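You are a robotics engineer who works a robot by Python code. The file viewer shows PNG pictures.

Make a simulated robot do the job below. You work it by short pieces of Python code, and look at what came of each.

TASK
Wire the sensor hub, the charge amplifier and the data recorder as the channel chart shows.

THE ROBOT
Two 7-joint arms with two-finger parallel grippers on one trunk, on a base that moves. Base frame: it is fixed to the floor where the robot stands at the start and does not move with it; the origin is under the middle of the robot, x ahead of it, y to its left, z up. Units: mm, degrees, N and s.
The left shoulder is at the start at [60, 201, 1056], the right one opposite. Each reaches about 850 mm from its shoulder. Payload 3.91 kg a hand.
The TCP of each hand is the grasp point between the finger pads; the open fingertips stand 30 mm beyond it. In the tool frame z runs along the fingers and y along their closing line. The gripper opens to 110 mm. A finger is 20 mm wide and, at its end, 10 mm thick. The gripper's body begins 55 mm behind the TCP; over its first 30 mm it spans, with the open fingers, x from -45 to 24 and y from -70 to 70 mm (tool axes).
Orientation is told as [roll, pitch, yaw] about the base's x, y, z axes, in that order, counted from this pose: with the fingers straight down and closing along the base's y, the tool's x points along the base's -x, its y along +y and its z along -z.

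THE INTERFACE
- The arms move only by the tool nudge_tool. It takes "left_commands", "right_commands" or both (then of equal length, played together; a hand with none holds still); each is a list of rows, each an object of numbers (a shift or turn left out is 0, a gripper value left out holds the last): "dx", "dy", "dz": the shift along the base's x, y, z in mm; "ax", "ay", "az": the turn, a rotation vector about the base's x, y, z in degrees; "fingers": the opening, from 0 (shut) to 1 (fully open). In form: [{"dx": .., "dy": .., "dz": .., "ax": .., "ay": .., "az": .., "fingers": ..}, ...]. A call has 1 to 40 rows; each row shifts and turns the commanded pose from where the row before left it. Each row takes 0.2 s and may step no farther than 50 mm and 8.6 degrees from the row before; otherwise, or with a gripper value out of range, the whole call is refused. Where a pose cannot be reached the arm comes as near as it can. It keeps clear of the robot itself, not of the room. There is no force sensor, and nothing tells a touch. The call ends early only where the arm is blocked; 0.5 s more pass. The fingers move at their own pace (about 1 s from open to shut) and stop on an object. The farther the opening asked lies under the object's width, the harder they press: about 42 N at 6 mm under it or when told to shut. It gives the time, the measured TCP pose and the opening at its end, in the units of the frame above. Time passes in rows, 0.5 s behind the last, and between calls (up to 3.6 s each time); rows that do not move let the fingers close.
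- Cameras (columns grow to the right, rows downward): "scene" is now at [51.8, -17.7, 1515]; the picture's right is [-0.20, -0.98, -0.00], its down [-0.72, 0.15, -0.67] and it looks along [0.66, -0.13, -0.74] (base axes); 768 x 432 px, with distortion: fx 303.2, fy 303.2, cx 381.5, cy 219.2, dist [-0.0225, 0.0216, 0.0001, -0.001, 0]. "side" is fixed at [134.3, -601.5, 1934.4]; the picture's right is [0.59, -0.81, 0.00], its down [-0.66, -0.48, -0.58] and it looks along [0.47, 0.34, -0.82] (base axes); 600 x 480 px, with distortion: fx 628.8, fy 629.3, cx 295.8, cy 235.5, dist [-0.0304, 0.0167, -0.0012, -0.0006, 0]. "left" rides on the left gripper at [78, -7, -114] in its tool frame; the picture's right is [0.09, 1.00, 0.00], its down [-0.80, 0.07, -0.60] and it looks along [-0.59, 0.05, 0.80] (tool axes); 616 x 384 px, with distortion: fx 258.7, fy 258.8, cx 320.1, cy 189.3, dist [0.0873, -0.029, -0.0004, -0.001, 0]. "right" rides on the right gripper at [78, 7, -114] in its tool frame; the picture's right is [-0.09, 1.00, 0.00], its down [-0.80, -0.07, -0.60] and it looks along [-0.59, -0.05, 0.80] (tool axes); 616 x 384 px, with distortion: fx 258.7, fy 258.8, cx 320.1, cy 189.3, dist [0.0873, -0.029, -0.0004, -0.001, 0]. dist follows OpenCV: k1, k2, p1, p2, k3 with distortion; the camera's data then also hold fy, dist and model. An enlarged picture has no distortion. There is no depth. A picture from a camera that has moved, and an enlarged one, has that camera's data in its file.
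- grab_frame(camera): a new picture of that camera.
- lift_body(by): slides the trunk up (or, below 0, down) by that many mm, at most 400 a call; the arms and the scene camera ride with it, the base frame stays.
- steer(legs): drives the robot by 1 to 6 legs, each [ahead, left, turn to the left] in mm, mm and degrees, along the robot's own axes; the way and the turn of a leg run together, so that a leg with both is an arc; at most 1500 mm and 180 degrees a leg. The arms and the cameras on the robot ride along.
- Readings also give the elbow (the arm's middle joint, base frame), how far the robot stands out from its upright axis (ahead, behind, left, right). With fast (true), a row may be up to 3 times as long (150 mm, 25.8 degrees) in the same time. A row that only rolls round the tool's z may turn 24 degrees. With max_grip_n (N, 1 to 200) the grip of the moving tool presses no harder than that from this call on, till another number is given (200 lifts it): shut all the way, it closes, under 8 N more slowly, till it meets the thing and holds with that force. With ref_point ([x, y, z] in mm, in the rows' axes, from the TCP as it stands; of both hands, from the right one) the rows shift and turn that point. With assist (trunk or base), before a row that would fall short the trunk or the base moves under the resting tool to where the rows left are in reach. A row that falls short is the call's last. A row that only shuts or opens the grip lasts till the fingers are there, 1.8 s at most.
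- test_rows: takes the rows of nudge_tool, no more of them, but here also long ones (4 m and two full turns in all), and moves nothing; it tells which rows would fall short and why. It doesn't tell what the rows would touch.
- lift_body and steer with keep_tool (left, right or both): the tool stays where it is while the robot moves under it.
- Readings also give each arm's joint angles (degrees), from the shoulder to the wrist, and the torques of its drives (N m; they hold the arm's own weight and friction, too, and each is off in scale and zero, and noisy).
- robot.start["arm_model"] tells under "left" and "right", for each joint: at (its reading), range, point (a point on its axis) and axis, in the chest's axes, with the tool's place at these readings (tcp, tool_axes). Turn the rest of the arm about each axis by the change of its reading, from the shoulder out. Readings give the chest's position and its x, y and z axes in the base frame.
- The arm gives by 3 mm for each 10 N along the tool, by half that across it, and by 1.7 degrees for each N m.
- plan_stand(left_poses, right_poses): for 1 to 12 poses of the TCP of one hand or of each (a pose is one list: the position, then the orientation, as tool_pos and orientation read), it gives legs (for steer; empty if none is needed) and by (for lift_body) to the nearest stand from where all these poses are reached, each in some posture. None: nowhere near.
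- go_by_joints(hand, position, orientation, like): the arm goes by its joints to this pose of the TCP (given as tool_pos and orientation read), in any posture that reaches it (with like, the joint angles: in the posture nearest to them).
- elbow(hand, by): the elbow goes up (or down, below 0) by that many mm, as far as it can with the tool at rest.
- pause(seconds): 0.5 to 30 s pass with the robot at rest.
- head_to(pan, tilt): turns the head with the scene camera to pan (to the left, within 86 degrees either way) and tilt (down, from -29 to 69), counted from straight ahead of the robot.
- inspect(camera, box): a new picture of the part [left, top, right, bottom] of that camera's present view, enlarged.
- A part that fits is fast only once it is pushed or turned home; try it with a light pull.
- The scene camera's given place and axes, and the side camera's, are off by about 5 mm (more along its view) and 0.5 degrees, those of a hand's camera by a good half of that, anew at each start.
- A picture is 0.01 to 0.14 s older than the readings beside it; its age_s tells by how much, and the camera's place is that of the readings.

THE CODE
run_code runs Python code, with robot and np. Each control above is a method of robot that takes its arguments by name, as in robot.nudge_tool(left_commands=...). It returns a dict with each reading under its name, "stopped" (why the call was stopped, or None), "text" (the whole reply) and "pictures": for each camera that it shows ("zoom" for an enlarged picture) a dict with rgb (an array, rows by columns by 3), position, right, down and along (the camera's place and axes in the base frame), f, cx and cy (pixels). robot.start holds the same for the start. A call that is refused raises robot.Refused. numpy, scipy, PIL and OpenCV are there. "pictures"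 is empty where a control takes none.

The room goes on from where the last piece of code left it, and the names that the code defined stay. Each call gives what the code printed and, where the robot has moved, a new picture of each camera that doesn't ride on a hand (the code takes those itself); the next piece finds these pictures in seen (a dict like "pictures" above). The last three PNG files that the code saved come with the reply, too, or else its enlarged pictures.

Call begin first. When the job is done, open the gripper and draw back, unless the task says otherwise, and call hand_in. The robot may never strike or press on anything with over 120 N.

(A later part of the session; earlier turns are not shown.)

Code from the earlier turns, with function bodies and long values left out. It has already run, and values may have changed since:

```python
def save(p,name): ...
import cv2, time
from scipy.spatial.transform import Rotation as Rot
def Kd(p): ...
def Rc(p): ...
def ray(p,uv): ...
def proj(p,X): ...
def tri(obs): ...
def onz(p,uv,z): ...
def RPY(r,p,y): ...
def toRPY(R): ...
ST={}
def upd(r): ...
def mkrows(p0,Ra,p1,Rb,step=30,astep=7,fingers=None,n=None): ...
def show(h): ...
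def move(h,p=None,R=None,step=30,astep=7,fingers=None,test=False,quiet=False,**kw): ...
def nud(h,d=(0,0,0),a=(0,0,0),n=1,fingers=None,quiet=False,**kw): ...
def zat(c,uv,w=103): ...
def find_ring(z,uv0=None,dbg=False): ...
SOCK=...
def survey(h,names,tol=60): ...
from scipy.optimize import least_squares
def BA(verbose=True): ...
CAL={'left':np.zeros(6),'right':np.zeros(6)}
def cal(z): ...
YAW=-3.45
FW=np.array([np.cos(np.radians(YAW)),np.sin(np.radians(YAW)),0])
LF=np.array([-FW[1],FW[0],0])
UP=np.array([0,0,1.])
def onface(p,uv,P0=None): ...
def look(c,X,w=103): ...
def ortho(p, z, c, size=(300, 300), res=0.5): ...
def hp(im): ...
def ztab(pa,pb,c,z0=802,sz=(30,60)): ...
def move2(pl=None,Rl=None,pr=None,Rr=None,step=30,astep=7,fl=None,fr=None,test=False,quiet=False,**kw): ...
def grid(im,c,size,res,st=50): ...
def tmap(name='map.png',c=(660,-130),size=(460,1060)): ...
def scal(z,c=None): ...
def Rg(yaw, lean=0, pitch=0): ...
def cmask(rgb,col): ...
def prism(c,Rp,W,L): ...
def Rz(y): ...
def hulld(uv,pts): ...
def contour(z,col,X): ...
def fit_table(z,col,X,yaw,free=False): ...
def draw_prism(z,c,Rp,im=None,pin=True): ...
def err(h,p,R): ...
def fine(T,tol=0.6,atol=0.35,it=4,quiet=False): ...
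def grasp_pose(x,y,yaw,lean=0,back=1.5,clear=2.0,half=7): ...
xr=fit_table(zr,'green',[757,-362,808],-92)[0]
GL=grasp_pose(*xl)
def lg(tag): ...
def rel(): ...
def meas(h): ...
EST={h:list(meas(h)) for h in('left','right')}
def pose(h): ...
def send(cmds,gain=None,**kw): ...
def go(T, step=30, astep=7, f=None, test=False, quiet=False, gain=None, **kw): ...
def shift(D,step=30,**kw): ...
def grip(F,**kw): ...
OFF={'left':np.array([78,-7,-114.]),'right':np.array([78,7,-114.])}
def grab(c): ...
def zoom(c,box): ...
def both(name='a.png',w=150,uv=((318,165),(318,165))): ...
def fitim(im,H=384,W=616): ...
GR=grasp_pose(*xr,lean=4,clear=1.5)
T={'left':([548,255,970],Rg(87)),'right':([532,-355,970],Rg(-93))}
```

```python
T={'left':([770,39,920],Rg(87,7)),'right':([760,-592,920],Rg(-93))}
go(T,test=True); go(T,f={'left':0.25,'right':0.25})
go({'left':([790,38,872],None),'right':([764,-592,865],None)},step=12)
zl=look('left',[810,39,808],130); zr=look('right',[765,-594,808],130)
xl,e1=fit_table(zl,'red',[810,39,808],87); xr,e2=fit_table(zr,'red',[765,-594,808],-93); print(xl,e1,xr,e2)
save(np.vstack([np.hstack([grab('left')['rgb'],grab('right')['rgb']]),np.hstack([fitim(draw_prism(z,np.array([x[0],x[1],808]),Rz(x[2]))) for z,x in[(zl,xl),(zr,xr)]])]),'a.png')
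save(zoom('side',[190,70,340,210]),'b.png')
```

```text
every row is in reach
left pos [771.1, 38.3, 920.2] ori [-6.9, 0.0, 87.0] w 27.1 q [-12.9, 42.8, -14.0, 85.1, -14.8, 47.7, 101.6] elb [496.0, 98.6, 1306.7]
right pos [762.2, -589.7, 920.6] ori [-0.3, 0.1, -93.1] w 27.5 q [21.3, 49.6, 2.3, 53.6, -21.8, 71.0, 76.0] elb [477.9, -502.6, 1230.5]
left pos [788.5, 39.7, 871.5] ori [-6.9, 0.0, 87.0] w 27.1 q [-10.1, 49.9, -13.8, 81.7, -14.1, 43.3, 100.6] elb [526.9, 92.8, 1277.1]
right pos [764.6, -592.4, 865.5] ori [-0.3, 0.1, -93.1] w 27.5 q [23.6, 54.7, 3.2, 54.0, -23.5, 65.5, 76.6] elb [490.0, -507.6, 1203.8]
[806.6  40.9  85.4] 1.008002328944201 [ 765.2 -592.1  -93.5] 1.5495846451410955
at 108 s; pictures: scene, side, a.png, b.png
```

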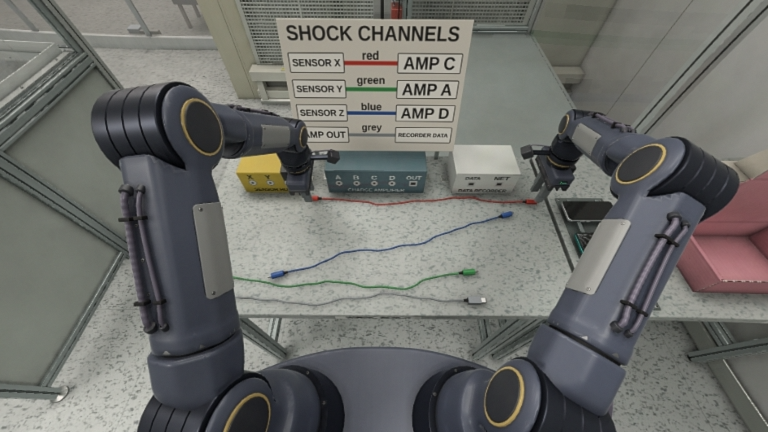

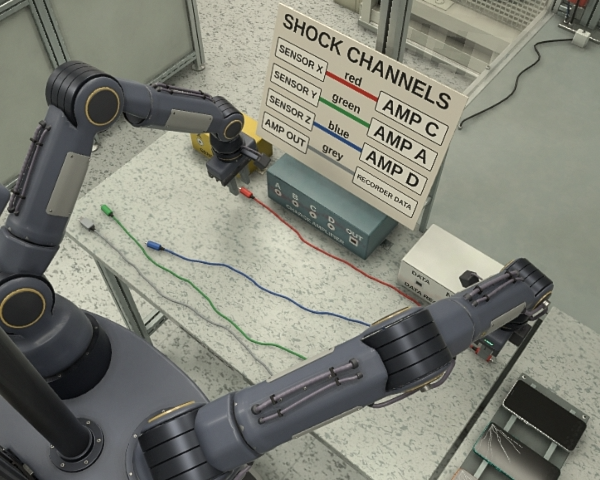

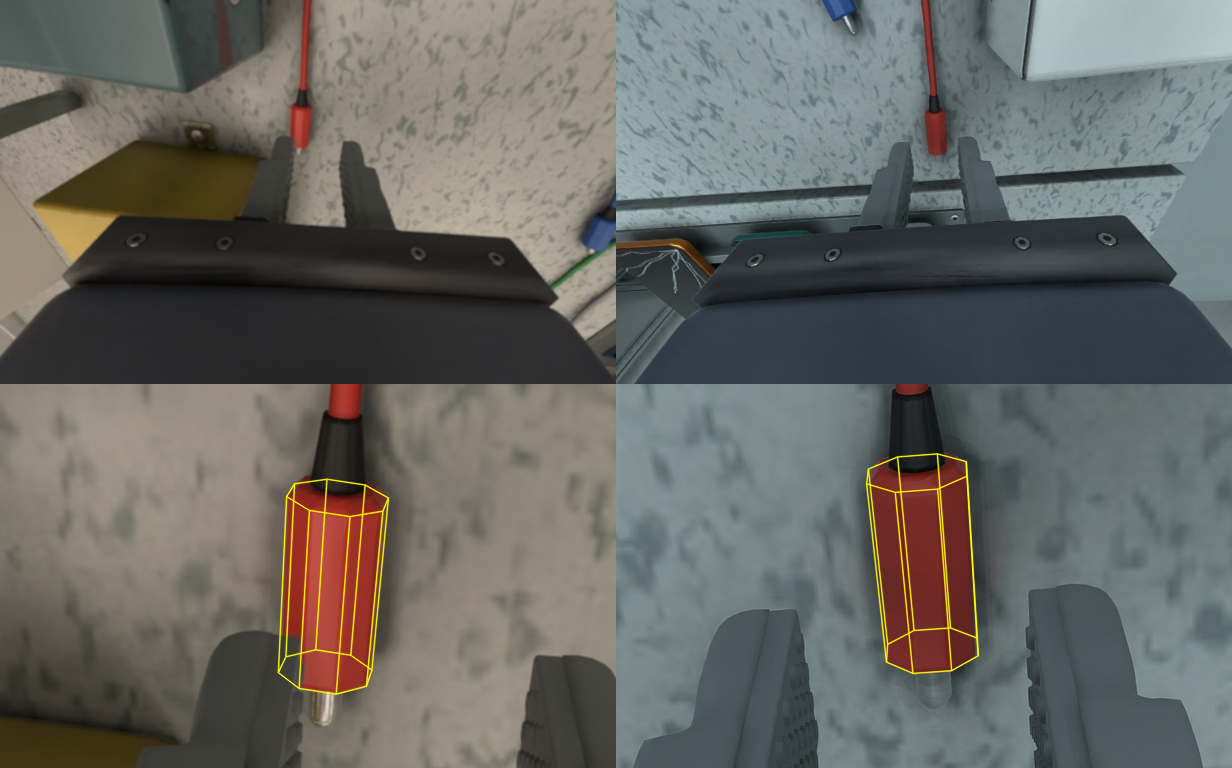

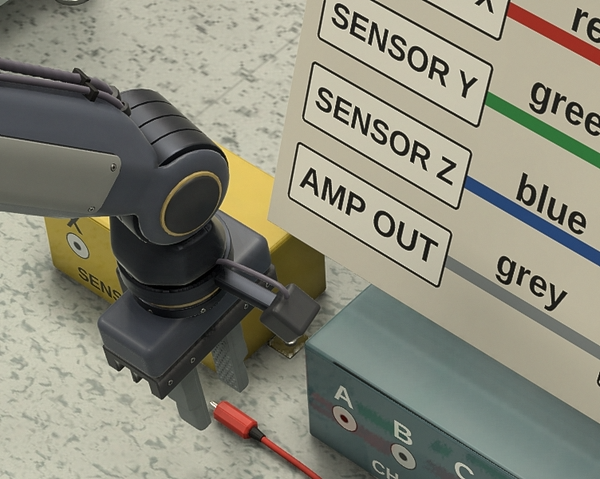

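```python
def pick2(col,xl,xr,ll=0,lr=0,back=2.5):
    X={'left':np.array(xl,float),'right':np.array(xr,float)}; LN={'left':ll,'right':lr}
    G=lambda:{h:grasp_pose(*X[h],lean=LN[h],back=back,clear=1.7 if LN[h]==0 else 1.0) for h in X}
    g=G(); go({h:(g[h][0]+UP*18,g[h][1]) for h in g},step=10,quiet=True)
    for h in X:
        z=look(h,[*X[h][:2],808],130); x,e=fit_table(z,col,[*X[h][:2],808],X[h][2]); print(h,X[h],'->',x,round(e,2))
        if e<2.5 and np.linalg.norm(x[:2]-X[h][:2])<4: X[h]=(X[h]+2*x)/3
    g=G(); go(g,step=4)
    return both('a.png')
_=pick2('red',xl,xr,ll=6)
save(zoom('side',[190,70,340,210]),'b.png')
```

```text
left [806.6  40.9  85.4] -> [807.   40.2  86.1] 0.62
right [ 765.2 -592.1  -93.5] -> [ 765.8 -591.6  -94.2] 1.2
left pos [805.2, 38.2, 833.0] ori [-6.0, -0.3, 86.0] w 27.1 q [-7.9, 56.4, -13.3, 76.6, -13.5, 42.3, 98.8] elb [549.0, 86.8, 1245.8]
right pos [764.7, -588.8, 832.8] ori [0.1, 0.1, -93.7] w 27.5 q [24.1, 57.7, 2.6, 54.5, -23.4, 61.5, 77.4] elb [497.4, -515.2, 1182.8]
at 110 s; pictures: scene, side, a.png, b.png
```

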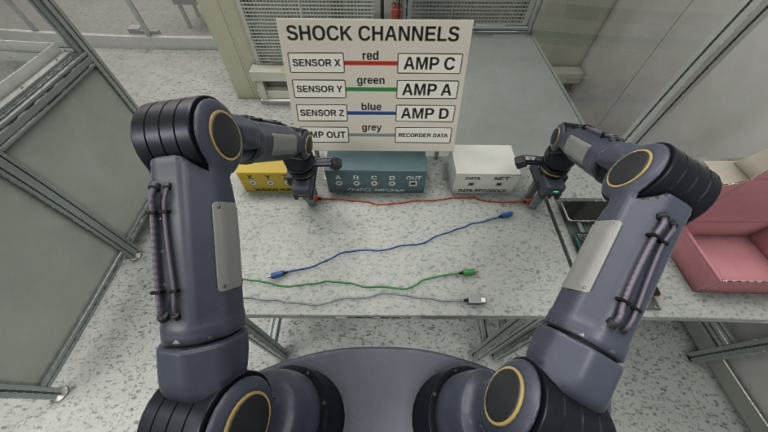

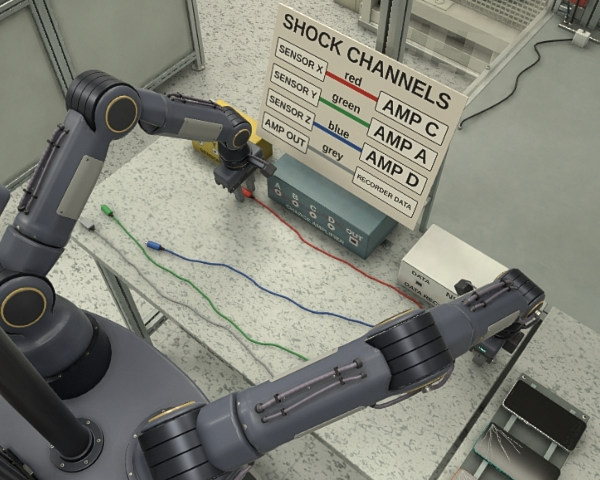

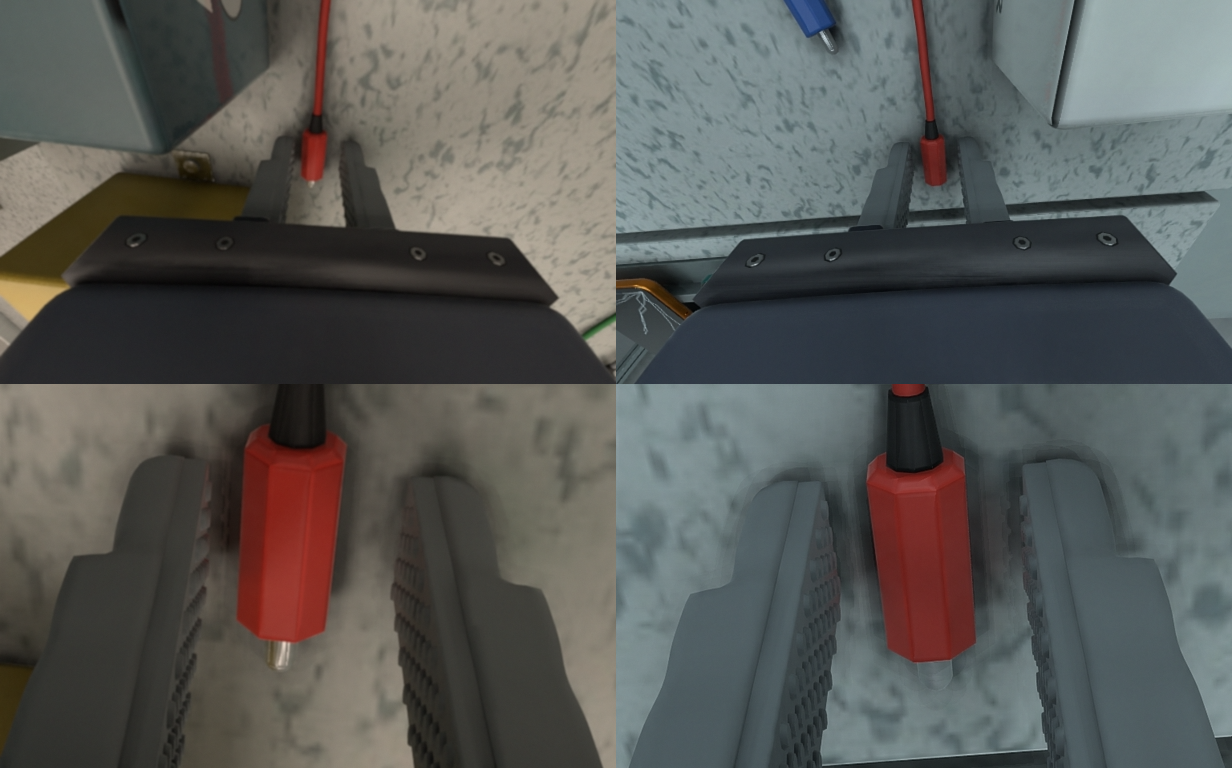

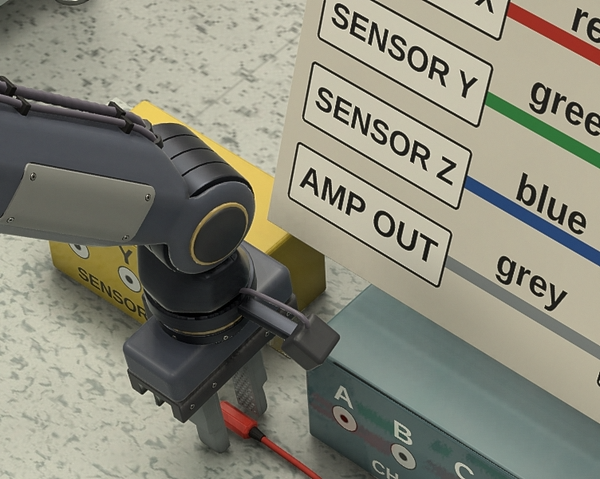

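```python
HB=[266,116,370,181]
def tcp_best(h,z):
    # fuse: filtered estimate, TCP reading, camera reading (z must be un-calibrated camera data or calibrated)
    p,R=meas(h); pc=np.array(z['position'])-R@(OFF[h]+(CAL[h][:3] if z.get('caled') else 0))
    return 0.4*p+0.4*pc+0.2*pose(h)[0],R
def hz(h,box=None):
    z=cal(zoom(h,box or HB)); p,R=tcp_best(h,z); z['tcp']=p; z['position']=p+R@(OFF[h]+CAL[h][:3]); return z
def toolcam(z):
    R=z['tool'][1]; q=dict(z); q['position']=OFF[z['cam']]+CAL[z['cam']][:3]
    for k in('right','down','along'): q[k]=R.T@np.array(z[k])
    return q
grip({'left':0,'right':0})
HB=[266,126,370,191]
Z0={h:hz(h) for h in OFF}
for h in OFF: print(h,Z0[h]['tcp'],meas(h)[0],pose(h)[0],toRPY(meas(h)[1]))
go({'left':([790,36,850],None),'right':([755,-585,850],None)},step=8)
go({'left':([760,45,920],Rg(80)),'right':([735,-555,920],Rg(-85))},step=15)
Z1={h:hz(h) for h in OFF}
save(np.vstack([np.hstack([fitim(Z[h]['rgb']) for h in OFF]) for Z in(Z0,Z1)]),'a.png')
```

```text
{'left': 12.7, 'right': 12.3}
left [803.7  38.9 833.1] [805.1  38.  833.2] [804.3  38.2 833.9] [-6.  -0.3 86. ]
right [ 765.  -588.4  832.4] [ 764.6 -588.3  832.6] [ 765.5 -589.2  832.7] [  0.1   0.1 -94.1]
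left pos [789.2, 34.8, 850.0] ori [-5.9, -0.4, 86.0] w 12.7 q [-9.6, 52.9, -13.9, 80.5, -13.7, 42.3, 99.6] elb [538.5, 88.7, 1265.3]
right pos [754.8, -585.0, 849.6] ori [0.1, 0.1, -94.1] w 12.3 q [23.6, 54.0, 2.3, 58.6, -23.1, 61.3, 78.4] elb [487.7, -507.9, 1207.4]
left pos [760.7, 45.9, 920.8] ori [-0.1, 0.0, 80.2] w 12.7 q [-9.8, 43.8, -10.9, 81.4, -15.1, 56.6, 93.8] elb [504.9, 109.3, 1299.1]
right pos [734.4, -553.7, 920.1] ori [0.2, -0.1, -85.2] w 12.3 q [20.1, 43.0, 3.6, 68.0, -24.0, 64.4, 73.8] elb [453.1, -498.6, 1261.6]
at 115 s; pictures: scene, side, a.png
```

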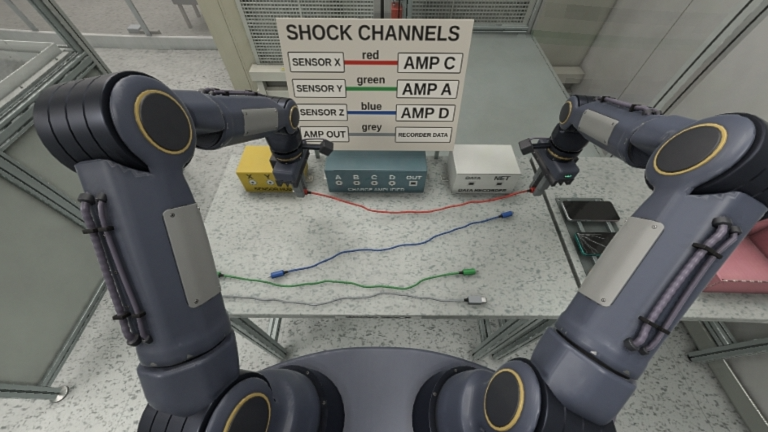

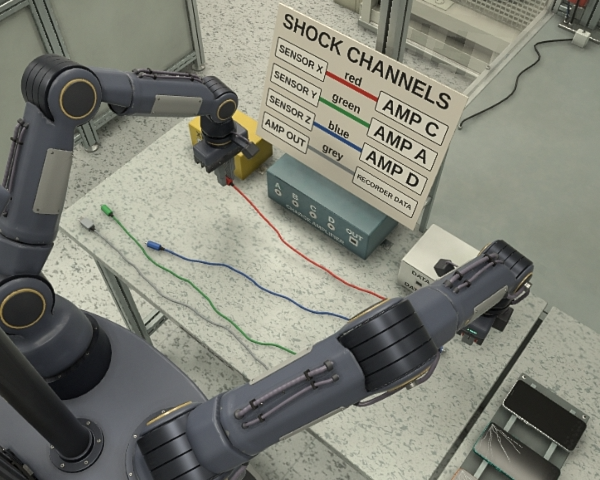

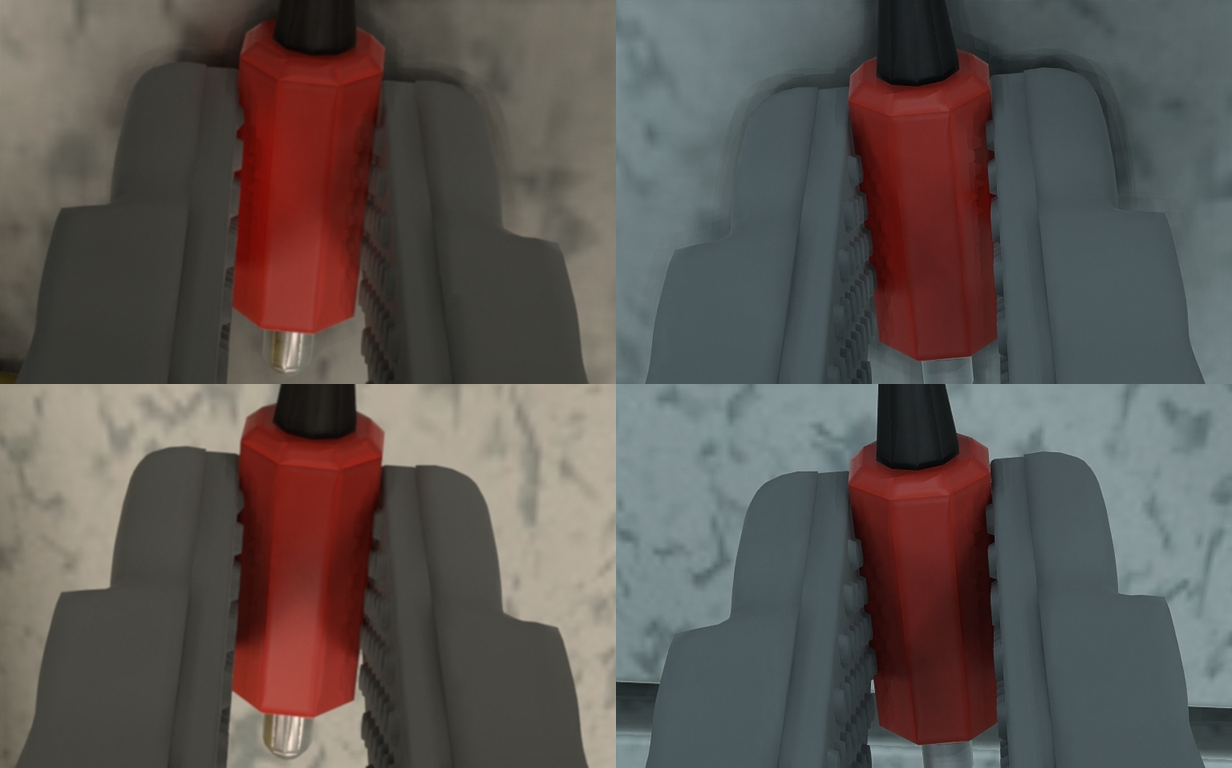

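```python
RI=RPY(0,0,YAW)
go({'left':([740,80,1010],Rg(50)),'right':([720,-330,1010],Rg(-55))},step=25)
T={'left':([725,105,1090],RI),'right':([715,-60,1090],RI)}
go(T,test=True); go(T,step=25)
upd(robot.pause(seconds=1))
def tipw(h,t):
    p,R=meas(h); return p+R@np.array(t)
t0=[-26,0,25]
za=look('left',tipw('right',t0)); zb=look('right',tipw('left',t0))
HB=[266,140,370,205]
Z2={h:hz(h) for h in OFF}
save(np.vstack([np.hstack([grab('left')['rgb'],grab('right')['rgb']]),np.hstack([fitim(za['rgb']),fitim(zb['rgb'])]),np.hstack([fitim(Z2[h]['rgb']) for h in OFF])]),'a.png')
```

```text
left pos [739.8, 80.0, 1011.6] ori [-0.1, 0.3, 49.7] w 12.6 q [-5.9, 32.2, -4.4, 81.0, -18.8, 68.7, 62.4] elb [456.2, 145.6, 1330.4]
right pos [720.1, -331.8, 1011.3] ori [0.2, 0.1, -54.8] w 12.3 q [-0.2, 35.5, 14.0, 80.2, -29.2, 71.7, 74.4] elb [437.1, -428.1, 1313.0]
every row is in reach
left pos [725.0, 106.9, 1090.1] ori [-0.1, 0.0, -3.5] w 12.6 q [-0.1, 25.4, 5.5, 75.8, -22.5, 81.3, 8.8] elb [425.4, 172.8, 1341.4]
right pos [715.0, -59.8, 1089.2] ori [-0.2, -0.3, -3.5] w 12.3 q [-28.1, 55.0, 25.2, 51.0, -34.6, 92.4, 49.2] elb [494.0, -285.5, 1284.4]
at 123 s; pictures: scene, side, a.png
```

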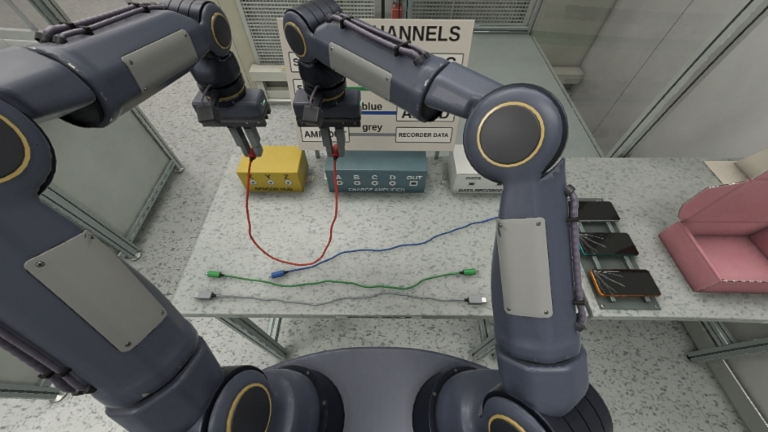

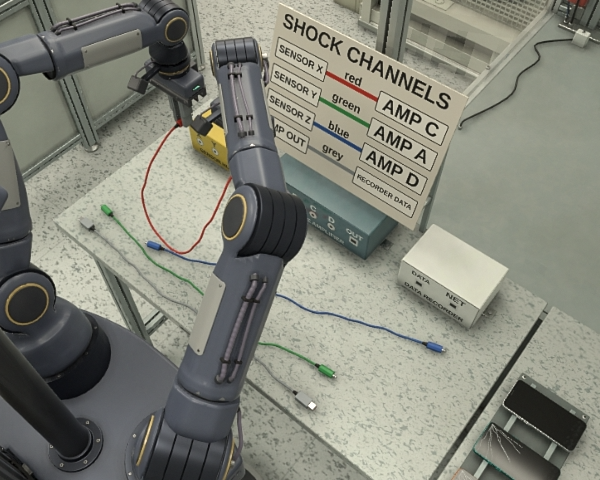

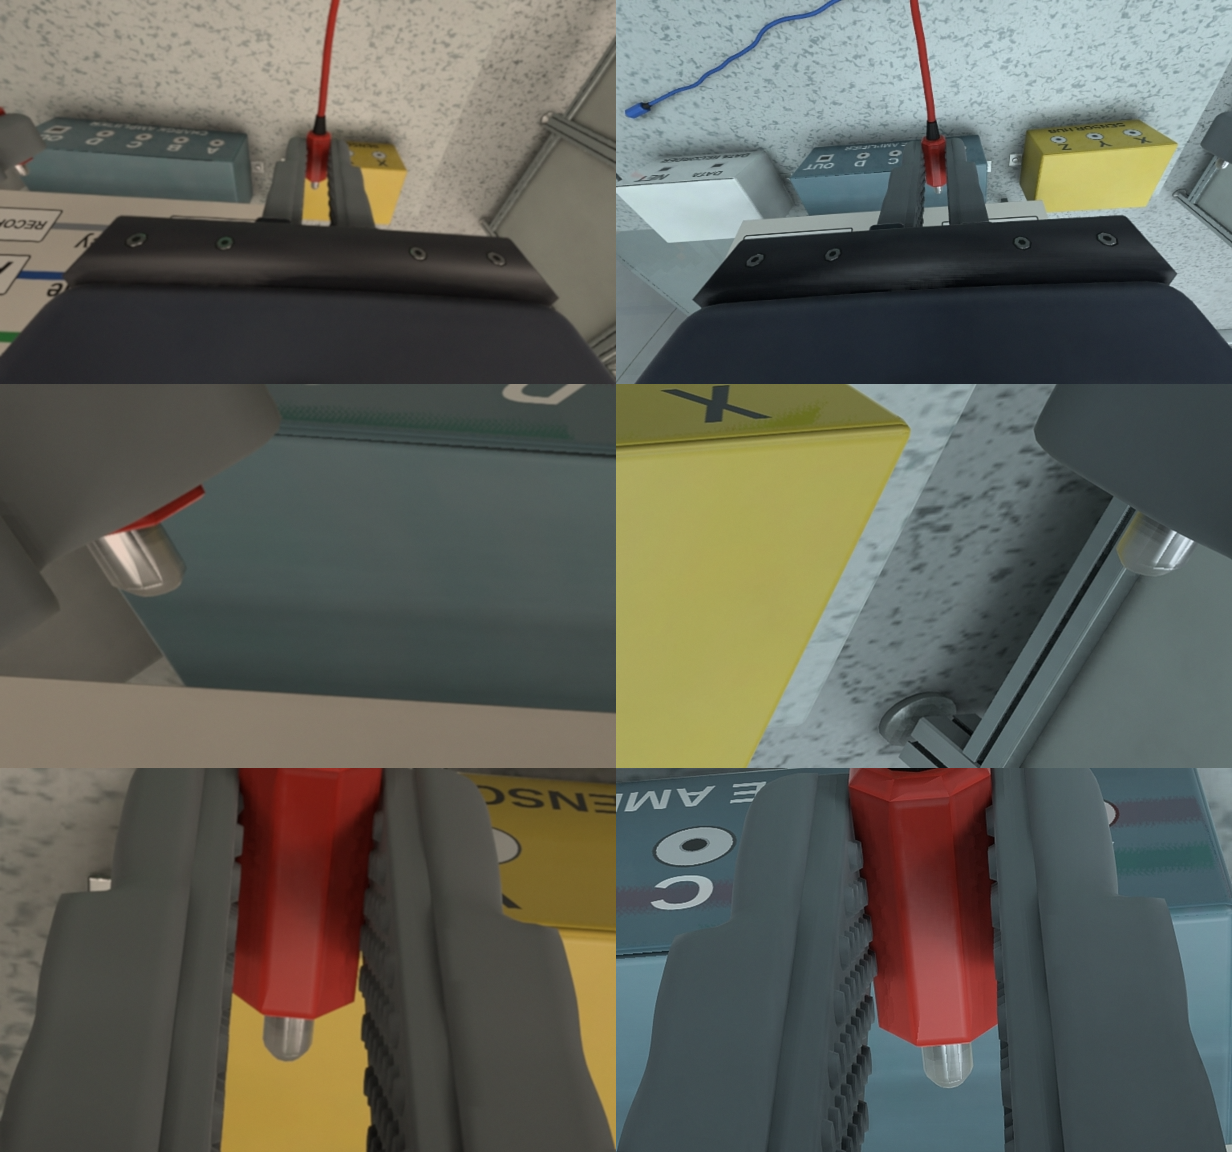

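```python
def fuse(z):
    h=z['cam']; p,R=tcp_best(h,z); z=dict(z); z['tcp']=p; z['position']=p+R@(OFF[h]+CAL[h][:3]); return z
za=fuse(za); zb=fuse(zb)
np.set_printoptions(precision=2)
for h,uv,zo,uo in[('left',(288,268),zb,(535,168)),('right',(331.5,295),za,(153,189))]:
    X,e=tri([(Z2[h],uv),(zo,uo)]); R=Z2[h]['tool'][1]; print(h,'tri',R.T@(X-Z2[h]['tcp']),e)
    # table constraint
    o,v=ray(toolcam(Z2[h]),uv); R0_=Z0[h]['tool'][1]; n=R0_.T@UP; d=808-Z0[h]['tcp'][2]
    print('  table',o+v*(d-o@n)/(v@n))
```

```text
left tri [-22.86   0.    25.58] [0.21, 0.21]
  table [-22.42  -0.01  25.31]
right tri [-23.81   0.97  21.75] [0.07, 0.07]
  table [-25.79   0.82  24.32]
at 123 s; pictures: none, as the robot has not moved
```

```python
TT={'left':np.array([-22.6,0,25.4]),'right':np.array([-25,0.9,23.3])}
def mark(z,X,r=2.5,im=None,col=(0,255,255)):
    im=z['rgb'].copy() if im is None else im
    v=X-z['position']; v/=np.linalg.norm(v); a=np.cross(v,[0,0,1.]); a/=np.linalg.norm(a); b=np.cross(v,a)
    th=np.linspace(0,2*np.pi,24,endpoint=False); uv=proj(z,X+r*(np.outer(np.cos(th),a)+np.outer(np.sin(th),b)))
    for u in uv: cv2.circle(im,(int(round(u[0])),int(round(u[1]))),0,col,-1)
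    return im
def crop(im,uv,s=60,k=4):
    M=np.array([[k,0,k*(s-uv[0])],[0,k,k*(s-uv[1])]],float); return cv2.warpAffine(im,M,(2*s*k,2*s*k),flags=cv2.INTER_CUBIC)
rows=[];XV=[]
for dl,dr in[((15,-5,10),(0,0,0)),((0,0,25),(0,0,0)),((0,0,-25),(25,0,25)),((-20,5,-10),(0,0,0))]:
    shift({'left':dl,'right':dr},quiet=True); upd(robot.pause(seconds=.5))
    O={h:hz(h) for h in OFF}; W={h:O[h]['tcp']+O[h]['tool'][1]@TT[h] for h in OFF}
    za=fuse(look('left',W['right'])); zb=fuse(look('right',W['left'])); XV.append((O,za,zb))
    rows.append([crop(mark(z,X),proj(z,X),50,3) for z,X in[(za,W['right']),(zb,W['left'])]])
save(np.vstack([np.hstack([r[i] for r in rows]) for i in(0,1)]),'a.png')
```

```text
at 128 s; pictures: scene, side, a.png
```

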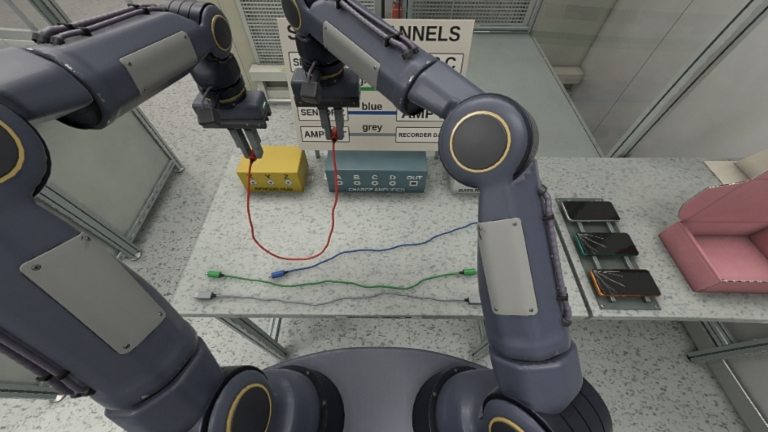

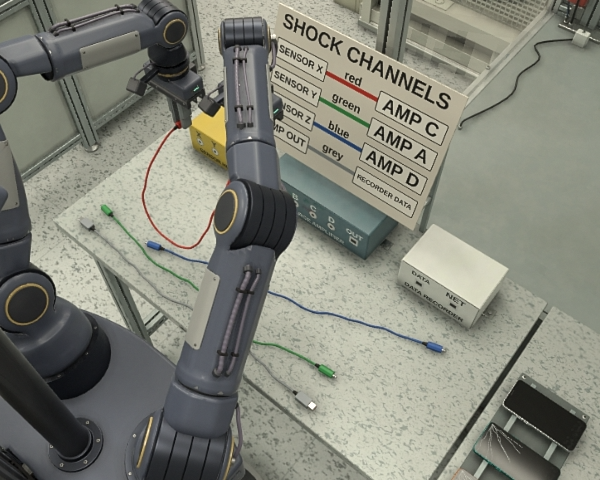

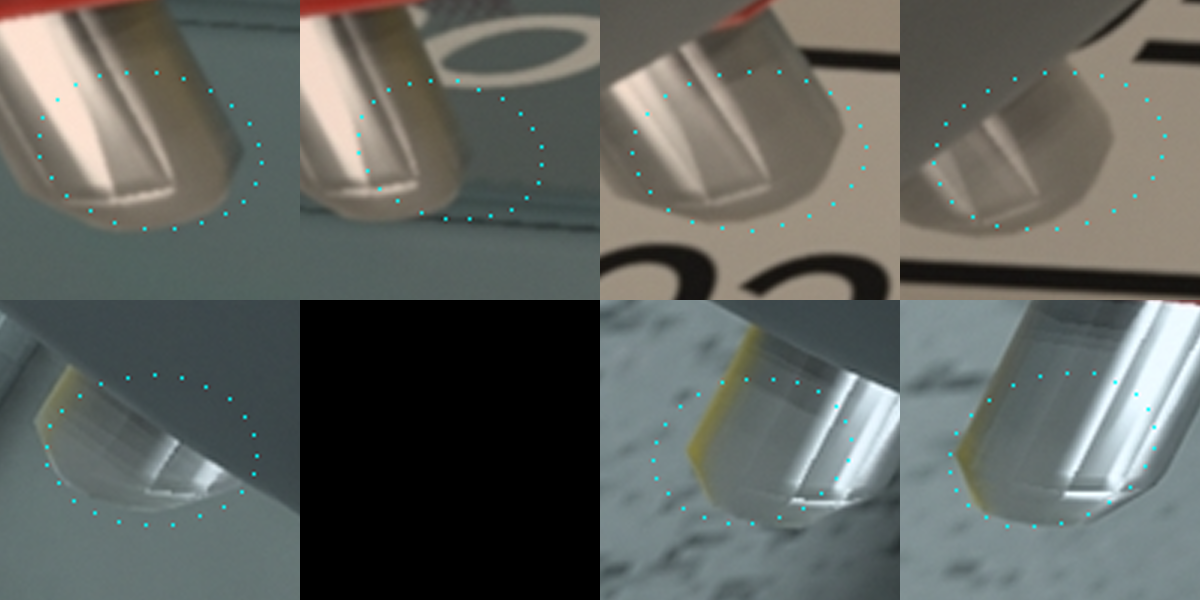

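```python
np.set_printoptions(precision=1)
TT={'left':np.array([-22.4,0,25.1]),'right':np.array([-24.7,0.9,22.9])}   # centre of the pin's round end
def pre(h,s,gap,R=None):
    R=RI if R is None else R
    return SOCK[s]-FW*(gap+2.5)-R@TT[h],R
pl,_=pre('left','X',30); pr,_=pre('right','C',30); print(pl,pr)
T={'left':([pl[0],pl[1],1060],RI),'right':([pr[0],pr[1],1060],RI)}
go(T,test=True); go(T,step=15)
go({'left':(pl+UP*90,RI),'right':(pr+UP*90,RI)},step=12)
go({'left':pre('left','X',15),'right':pre('right','C',15)},step=12)
HB=[266,150,370,215]
Z3={h:hz(h) for h in OFF}
save(np.vstack([np.hstack([grab('left')['rgb'],grab('right')['rgb']]),np.hstack([fitim(mark(Z3[h],SOCK[s],1)) for h,s in[('left','X'),('right','C')]])]),'a.png')
```

```text
[788.1 209.3 871. ] [ 765.5 -136.8  869.2]
every row is in reach
left pos [786.4, 210.4, 1060.4] ori [-0.1, 0.0, -3.5] w 12.6 q [10.3, 36.1, 2.6, 57.3, -21.4, 84.0, -6.7] elb [474.3, 193.5, 1296.3]
right pos [766.1, -135.9, 1058.4] ori [-0.1, -0.3, -3.5] w 12.3 q [-18.7, 55.5, 25.2, 50.8, -37.0, 89.8, 40.3] elb [511.6, -321.9, 1263.1]
left pos [788.9, 208.8, 961.6] ori [-0.1, 0.0, -3.5] w 12.6 q [14.3, 41.0, 2.9, 66.6, -23.0, 69.4, -4.7] elb [491.9, 200.8, 1276.8]
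right pos [764.8, -136.1, 960.3] ori [0.0, 0.2, -3.6] w 12.3 q [-15.0, 59.6, 22.5, 61.3, -38.1, 75.9, 43.2] elb [529.0, -329.9, 1245.0]
left pos [801.7, 208.5, 869.3] ori [-0.1, 0.0, -3.5] w 12.6 q [16.5, 50.6, 1.6, 66.0, -23.8, 59.9, -4.2] elb [527.2, 205.2, 1233.9]
right pos [781.2, -138.2, 868.9] ori [0.0, 0.2, -3.6] w 12.3 q [-12.3, 68.7, 20.7, 60.0, -41.6, 67.6, 43.1] elb [554.4, -321.2, 1194.4]
at 135 s; pictures: scene, side, a.png
```

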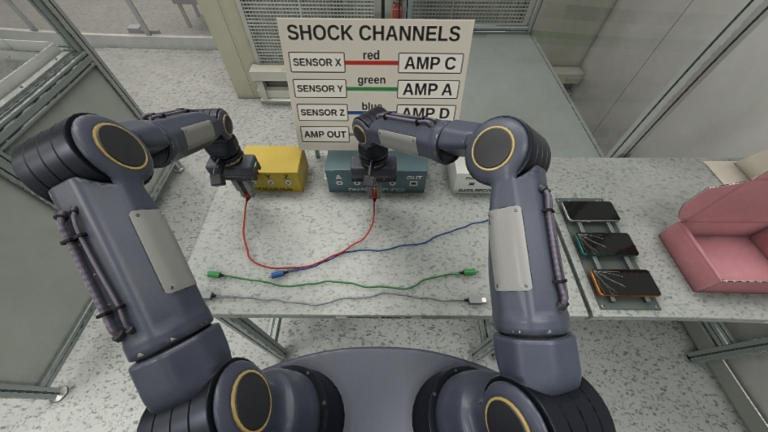

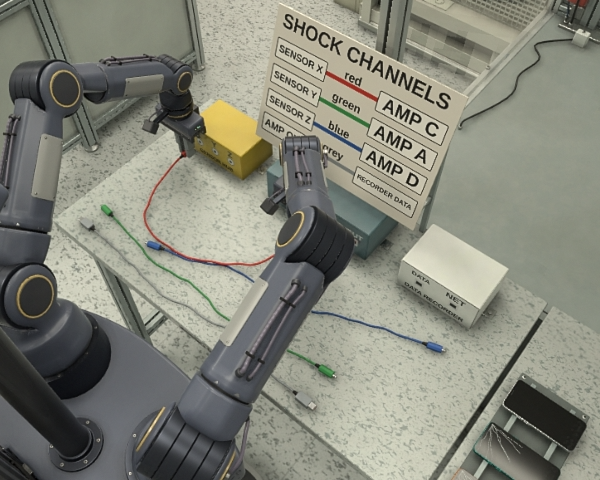

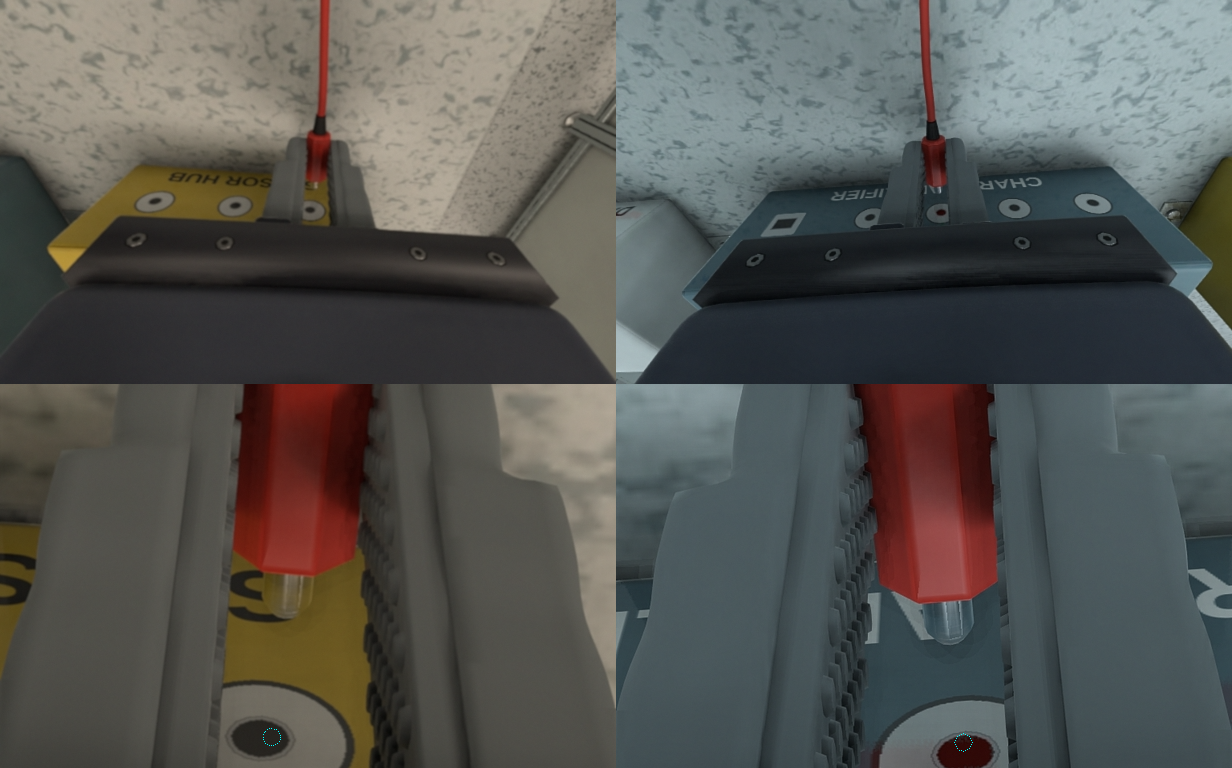

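```python
# regularise the socket map: one plane, one height, 50 mm pitch
def reg(names,pitch):
    c=np.mean([SOCK[n]+LF*o for n,o in zip(names,pitch)],0)
    for n,o in zip(names,pitch): SOCK[n]=c-LF*o; SOCK[n][2]=846.1
reg('XYZ',[0,50,100]); reg('ABCD',[0,50,100,150])
def find_hole(z,u0,rad=45):
    # dark blob (max channel) nearest to u0, fitted as an ellipse
    g=cv2.GaussianBlur(z['rgb'][...,1].astype(np.float32),(0,0),0.8); H,W=g.shape
    x,y=int(round(u0[0])),int(round(u0[1]))
    if not(5<x<W-5 and 5<y<H-5): return None
    return find_ring(z,u0)
def locate(h,names,verbose=True):
    p=cal(grab(h)); p=fuse(p); obs=[]
    for n in names:
        uv=proj(p,SOCK[n])
        if not(15<uv[0]<600 and 12<uv[1]<224): continue
        z=fuse(cal(zat(h,uv))); u0=proj(z,SOCK[n]); e=find_ring(z,u0)
        if e is None or np.linalg.norm(e[:2]-u0)>40: continue
        obs.append((n,z,e[:2]))
    if not obs: print('no socket seen'); return None
    def f(d):
        out=[]
        for n,z,u in obs:
            q=dict(z); q['position']=z['position']+d; out+=list((proj(q,SOCK[n])-u)/0.8)
        return np.r_[out,d/0.6]
    s=least_squares(f,np.zeros(3)); tcp=p['tcp']+s.x
    if verbose: print(h,[o[0] for o in obs],'corr',np.round(s.x,2).tolist(),'res px',np.round(s.fun[:-3]*0.8,1).tolist())
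    return tcp,p['tool'][1]
def offset(h,s,names):
    L=locate(h,names)
    if L is None: L=tcp_best(h,cal(grab(h)))
    d=L[0]+L[1]@TT[h]-SOCK[s]; o=np.array([-(d@FW)-2.5,d@LF,d[2]]); print('  ',s,'gap,left,up',np.round(o,2).tolist(),'ori',toRPY(L[1])); return o
def corr(o,gap): return FW*(o[0]-gap)-LF*o[1]-UP*o[2]
ol=offset('left','X','XYZ'); orr=offset('right','C','ABCD')
shift({'left':corr(ol,6),'right':corr(orr,6)},step=4,quiet=True); upd(robot.pause(seconds=.5))
ol=offset('left','X','XYZ'); orr=offset('right','C','ABCD')
Z3={h:hz(h) for h in OFF}
save(np.hstack([fitim(Z3[h]['rgb']) for h in OFF]),'a.png')
```

```text
left ['Y', 'Z'] corr [0.14, 1.08, -0.01] res px [0.4, -0.1, -0.2, 0.1]
   X gap,left,up [16.9, 1.52, -1.76] ori [-0.1  0.  -3.5]
right ['A', 'B'] corr [-1.04, -0.07, -0.73] res px [0.2, 0.9, -0.2, -1.2]
   C gap,left,up [16.21, -0.57, -1.19] ori [ 0.   0.2 -3.6]
left ['X', 'Y', 'Z'] corr [-0.66, 1.25, -0.7] res px [0.1, 0.2, 0.2, -0.1, -0.0, -0.3]
   X gap,left,up [5.33, -0.2, 0.79] ori [-0.1  0.  -3.5]
right ['A', 'B', 'D'] corr [-1.5, -0.17, -1.58] res px [0.2, 2.3, -0.1, 0.1, -0.1, -2.9]
   C gap,left,up [7.12, -0.04, -0.39] ori [ 0.1  0.2 -3.6]
at 136 s; pictures: scene, side, a.png
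```

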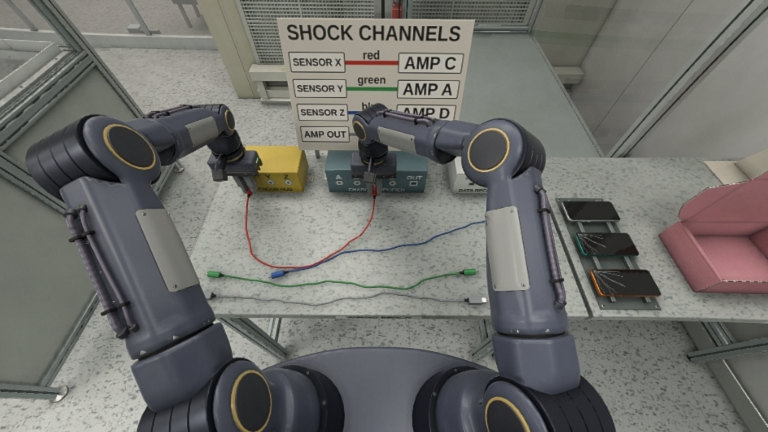

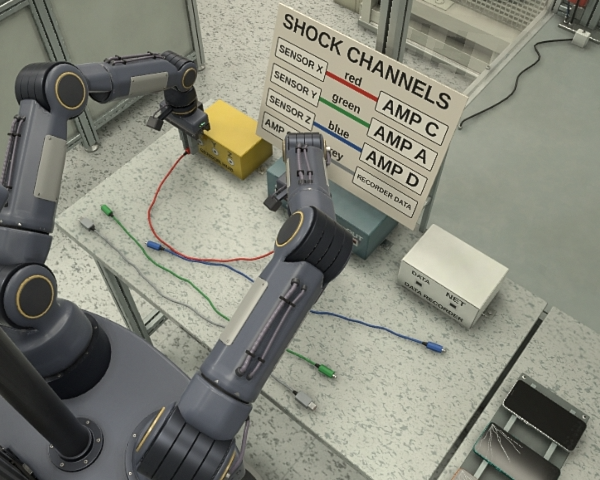

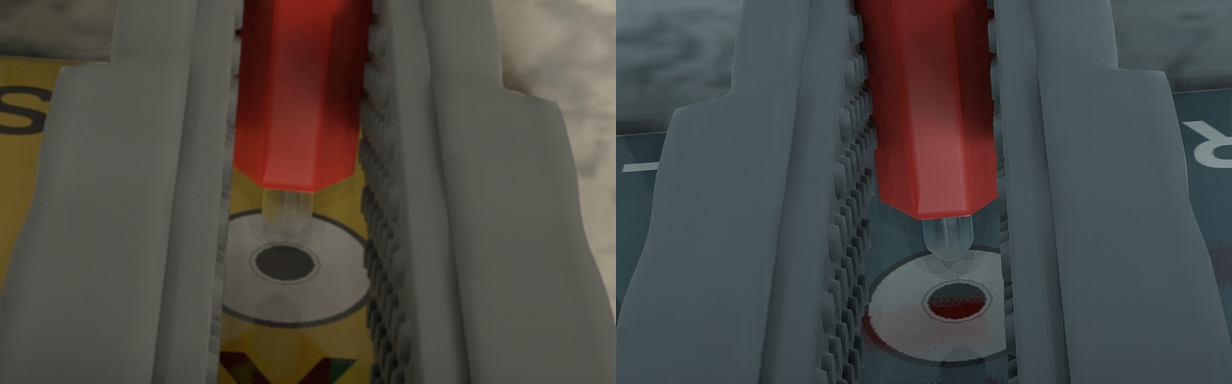

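```python
def stepin(h,s,names,d,ims):
    shift({h:d},step=2,quiet=True,gain=0); upd(robot.pause(seconds=.5))
    o=offset(h,s,names); print('   cmd-meas fw',round(float((pose(h)[0]-meas(h)[0])@FW),1),'tq',ST[h+'_joint torques']); ims.append(hz(h)['rgb'][:384,154:462]); return o
ims=[]
ol=stepin('left','X','XYZ',corr(ol,1.5),ims)
ol=stepin('left','X','XYZ',corr(ol,-1.5),ims)
ol=stepin('left','X','XYZ',FW*2.5,ims)
save(np.hstack(ims),'a.png')
```

```text
left ['Y', 'Z'] corr [-0.35, 0.43, 0.01] res px [0.3, 0.4, -0.2, -0.4]
   X gap,left,up [1.57, -0.01, 0.42] ori [-0.1  0.  -3.5]
   cmd-meas fw -0.6 tq [-7.53, -19.1, 1.92, -6.84, 0.06, -0.03, -0.14]
left ['Y', 'Z'] corr [-0.62, 1.03, -0.41] res px [0.4, 0.3, -0.2, -0.5]
   X gap,left,up [-0.65, -0.07, 0.4] ori [-0.1  0.  -3.5]
   cmd-meas fw -0.3 tq [-7.62, -17.88, 2.05, -6.96, 0.13, -0.4, -0.15]
left ['Y', 'Z'] corr [-0.35, 1.64, 0.58] res px [1.0, -0.0, -0.7, 0.0]
   X gap,left,up [-2.95, -0.3, 0.33] ori [-0.1  0.1 -3.5]
   cmd-meas fw 1.6 tq [-7.81, -17.77, 2.3, -7.29, 0.15, -0.87, -0.13]
at 140 s; pictures: scene, side, a.png
```

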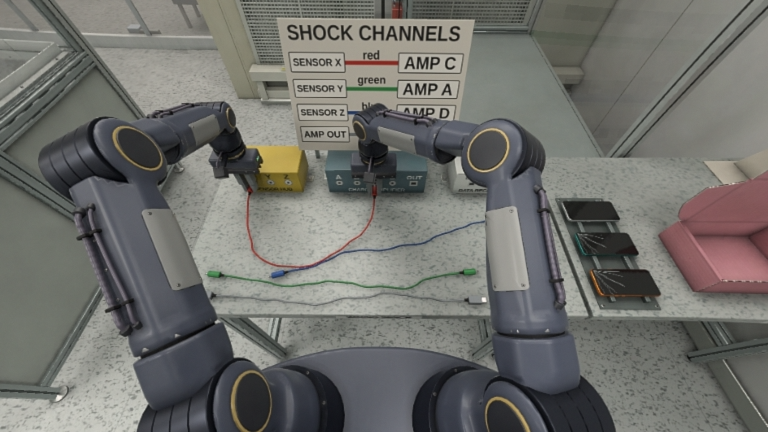

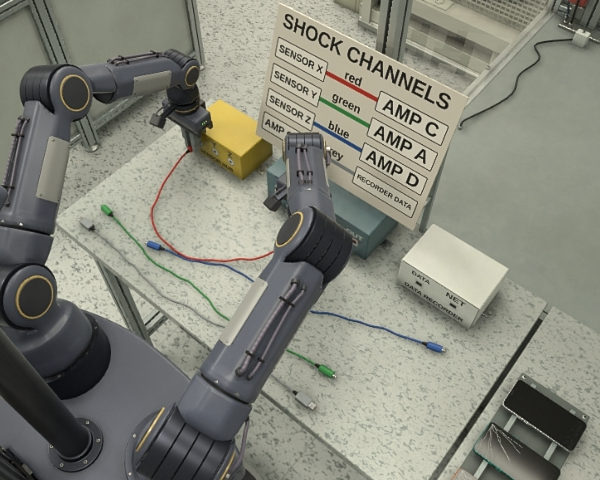

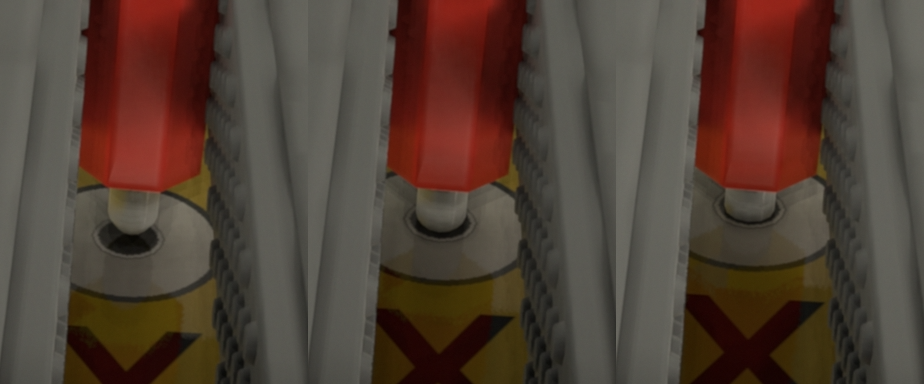

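```python
ims=[]
for i in range(4): ol=stepin('left','X','XYZ',FW*2.5,ims)
save(np.hstack(ims),'a.png')
```

```text
left ['Y', 'Z'] corr [-1.07, 1.53, -0.19] res px [0.8, 0.7, -0.5, -0.8]
   X gap,left,up [-4.0, -0.15, 0.15] ori [-0.1  0.5 -3.5]
   cmd-meas fw 1.7 tq [-8.41, -17.7, 2.65, -8.31, 0.2, -1.57, -0.14]
left ['Y', 'Z'] corr [-1.3, 0.56, 0.39] res px [0.8, 0.2, -0.7, -0.3]
   X gap,left,up [-4.91, -0.33, 0.33] ori [-0.1  0.8 -3.4]
   cmd-meas fw 3.0 tq [-8.9, -18.28, 2.88, -9.59, 0.18, -2.45, -0.13]
left ['Y', 'Z'] corr [-1.45, 1.36, -0.26] res px [0.8, 0.4, -0.5, -0.7]
   X gap,left,up [-8.18, 0.15, 0.12] ori [ 0.1  0.6 -3.3]
   cmd-meas fw 2.0 tq [-9.28, -18.2, 3.39, -8.38, 0.44, -1.87, -0.16]
NOTE left off by [-4.9 -1.4  0.6]
left ['Y', 'Z'] corr [-0.61, 1.57, 0.2] res px [0.8, 0.6, -0.5, -0.6]
   X gap,left,up [-9.71, -0.03, 0.28] ori [-0.1  0.6 -3.4]
   cmd-meas fw 4.8 tq [-8.8, -18.39, 2.99, -9.14, 0.18, -2.24, -0.14]
at 144 s; pictures: scene, side, a.png
```

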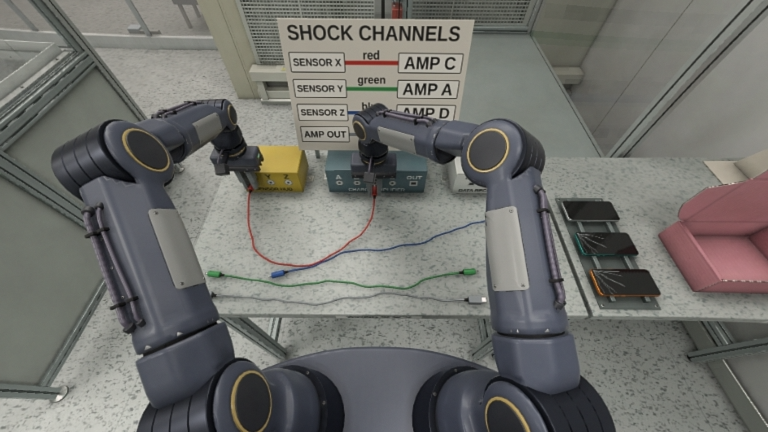

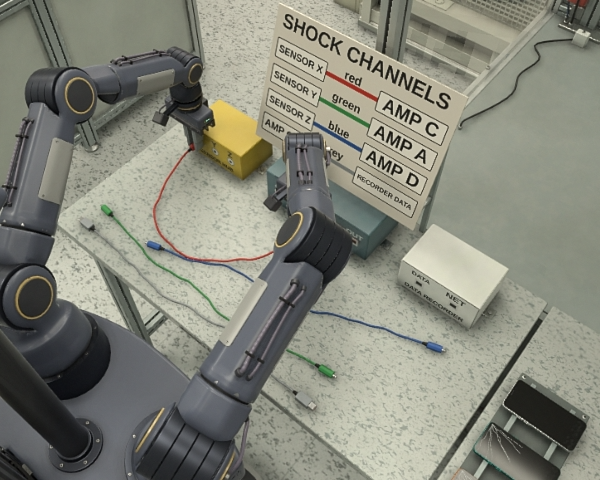

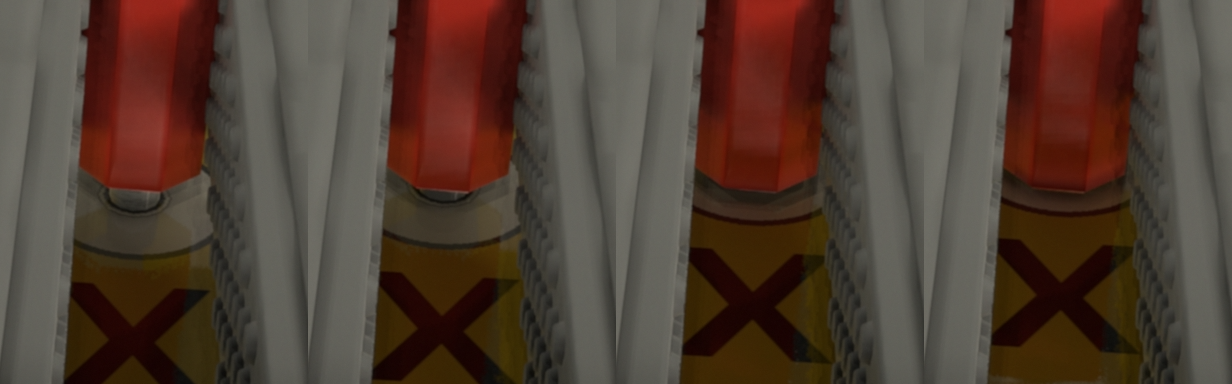

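```python
ims=[]
for i in range(3): ol=stepin('left','X','XYZ',FW*2.0,ims)
save(np.hstack(ims),'a.png')
```

```text
NOTE left off by [-6.9 -1.3  0.6]
left ['Y', 'Z'] corr [-1.01, 1.24, -0.02] res px [0.7, 0.3, -0.5, -0.5]
   X gap,left,up [-9.37, -0.41, 0.48] ori [-0.1  0.8 -3.5]
   cmd-meas fw 6.8 tq [-9.12, -18.04, 3.15, -9.96, 0.2, -2.8, -0.14]
NOTE left off by [-8.6 -1.2  0.7]
left ['Y', 'Z'] corr [-1.69, 1.68, -0.24] res px [1.0, -0.1, -0.6, -0.2]
   X gap,left,up [-9.62, -0.3, 0.09] ori [-0.1  1.3 -3.5]
   cmd-meas fw 8.5 tq [-10.21, -18.65, 3.9, -12.27, 0.23, -4.41, -0.14]
NOTE left off by [-10.9   0.2   0.6]
left ['Y', 'Z'] corr [-1.6, 1.64, -0.27] res px [0.9, 0.2, -0.6, -0.5]
   X gap,left,up [-10.02, 0.03, -0.14] ori [-0.1  1.7 -3.4]
   cmd-meas fw 10.8 tq [-10.88, -19.25, 4.36, -13.38, 0.27, -5.42, -0.15]
at 147 s; pictures: scene, side, a.png
```

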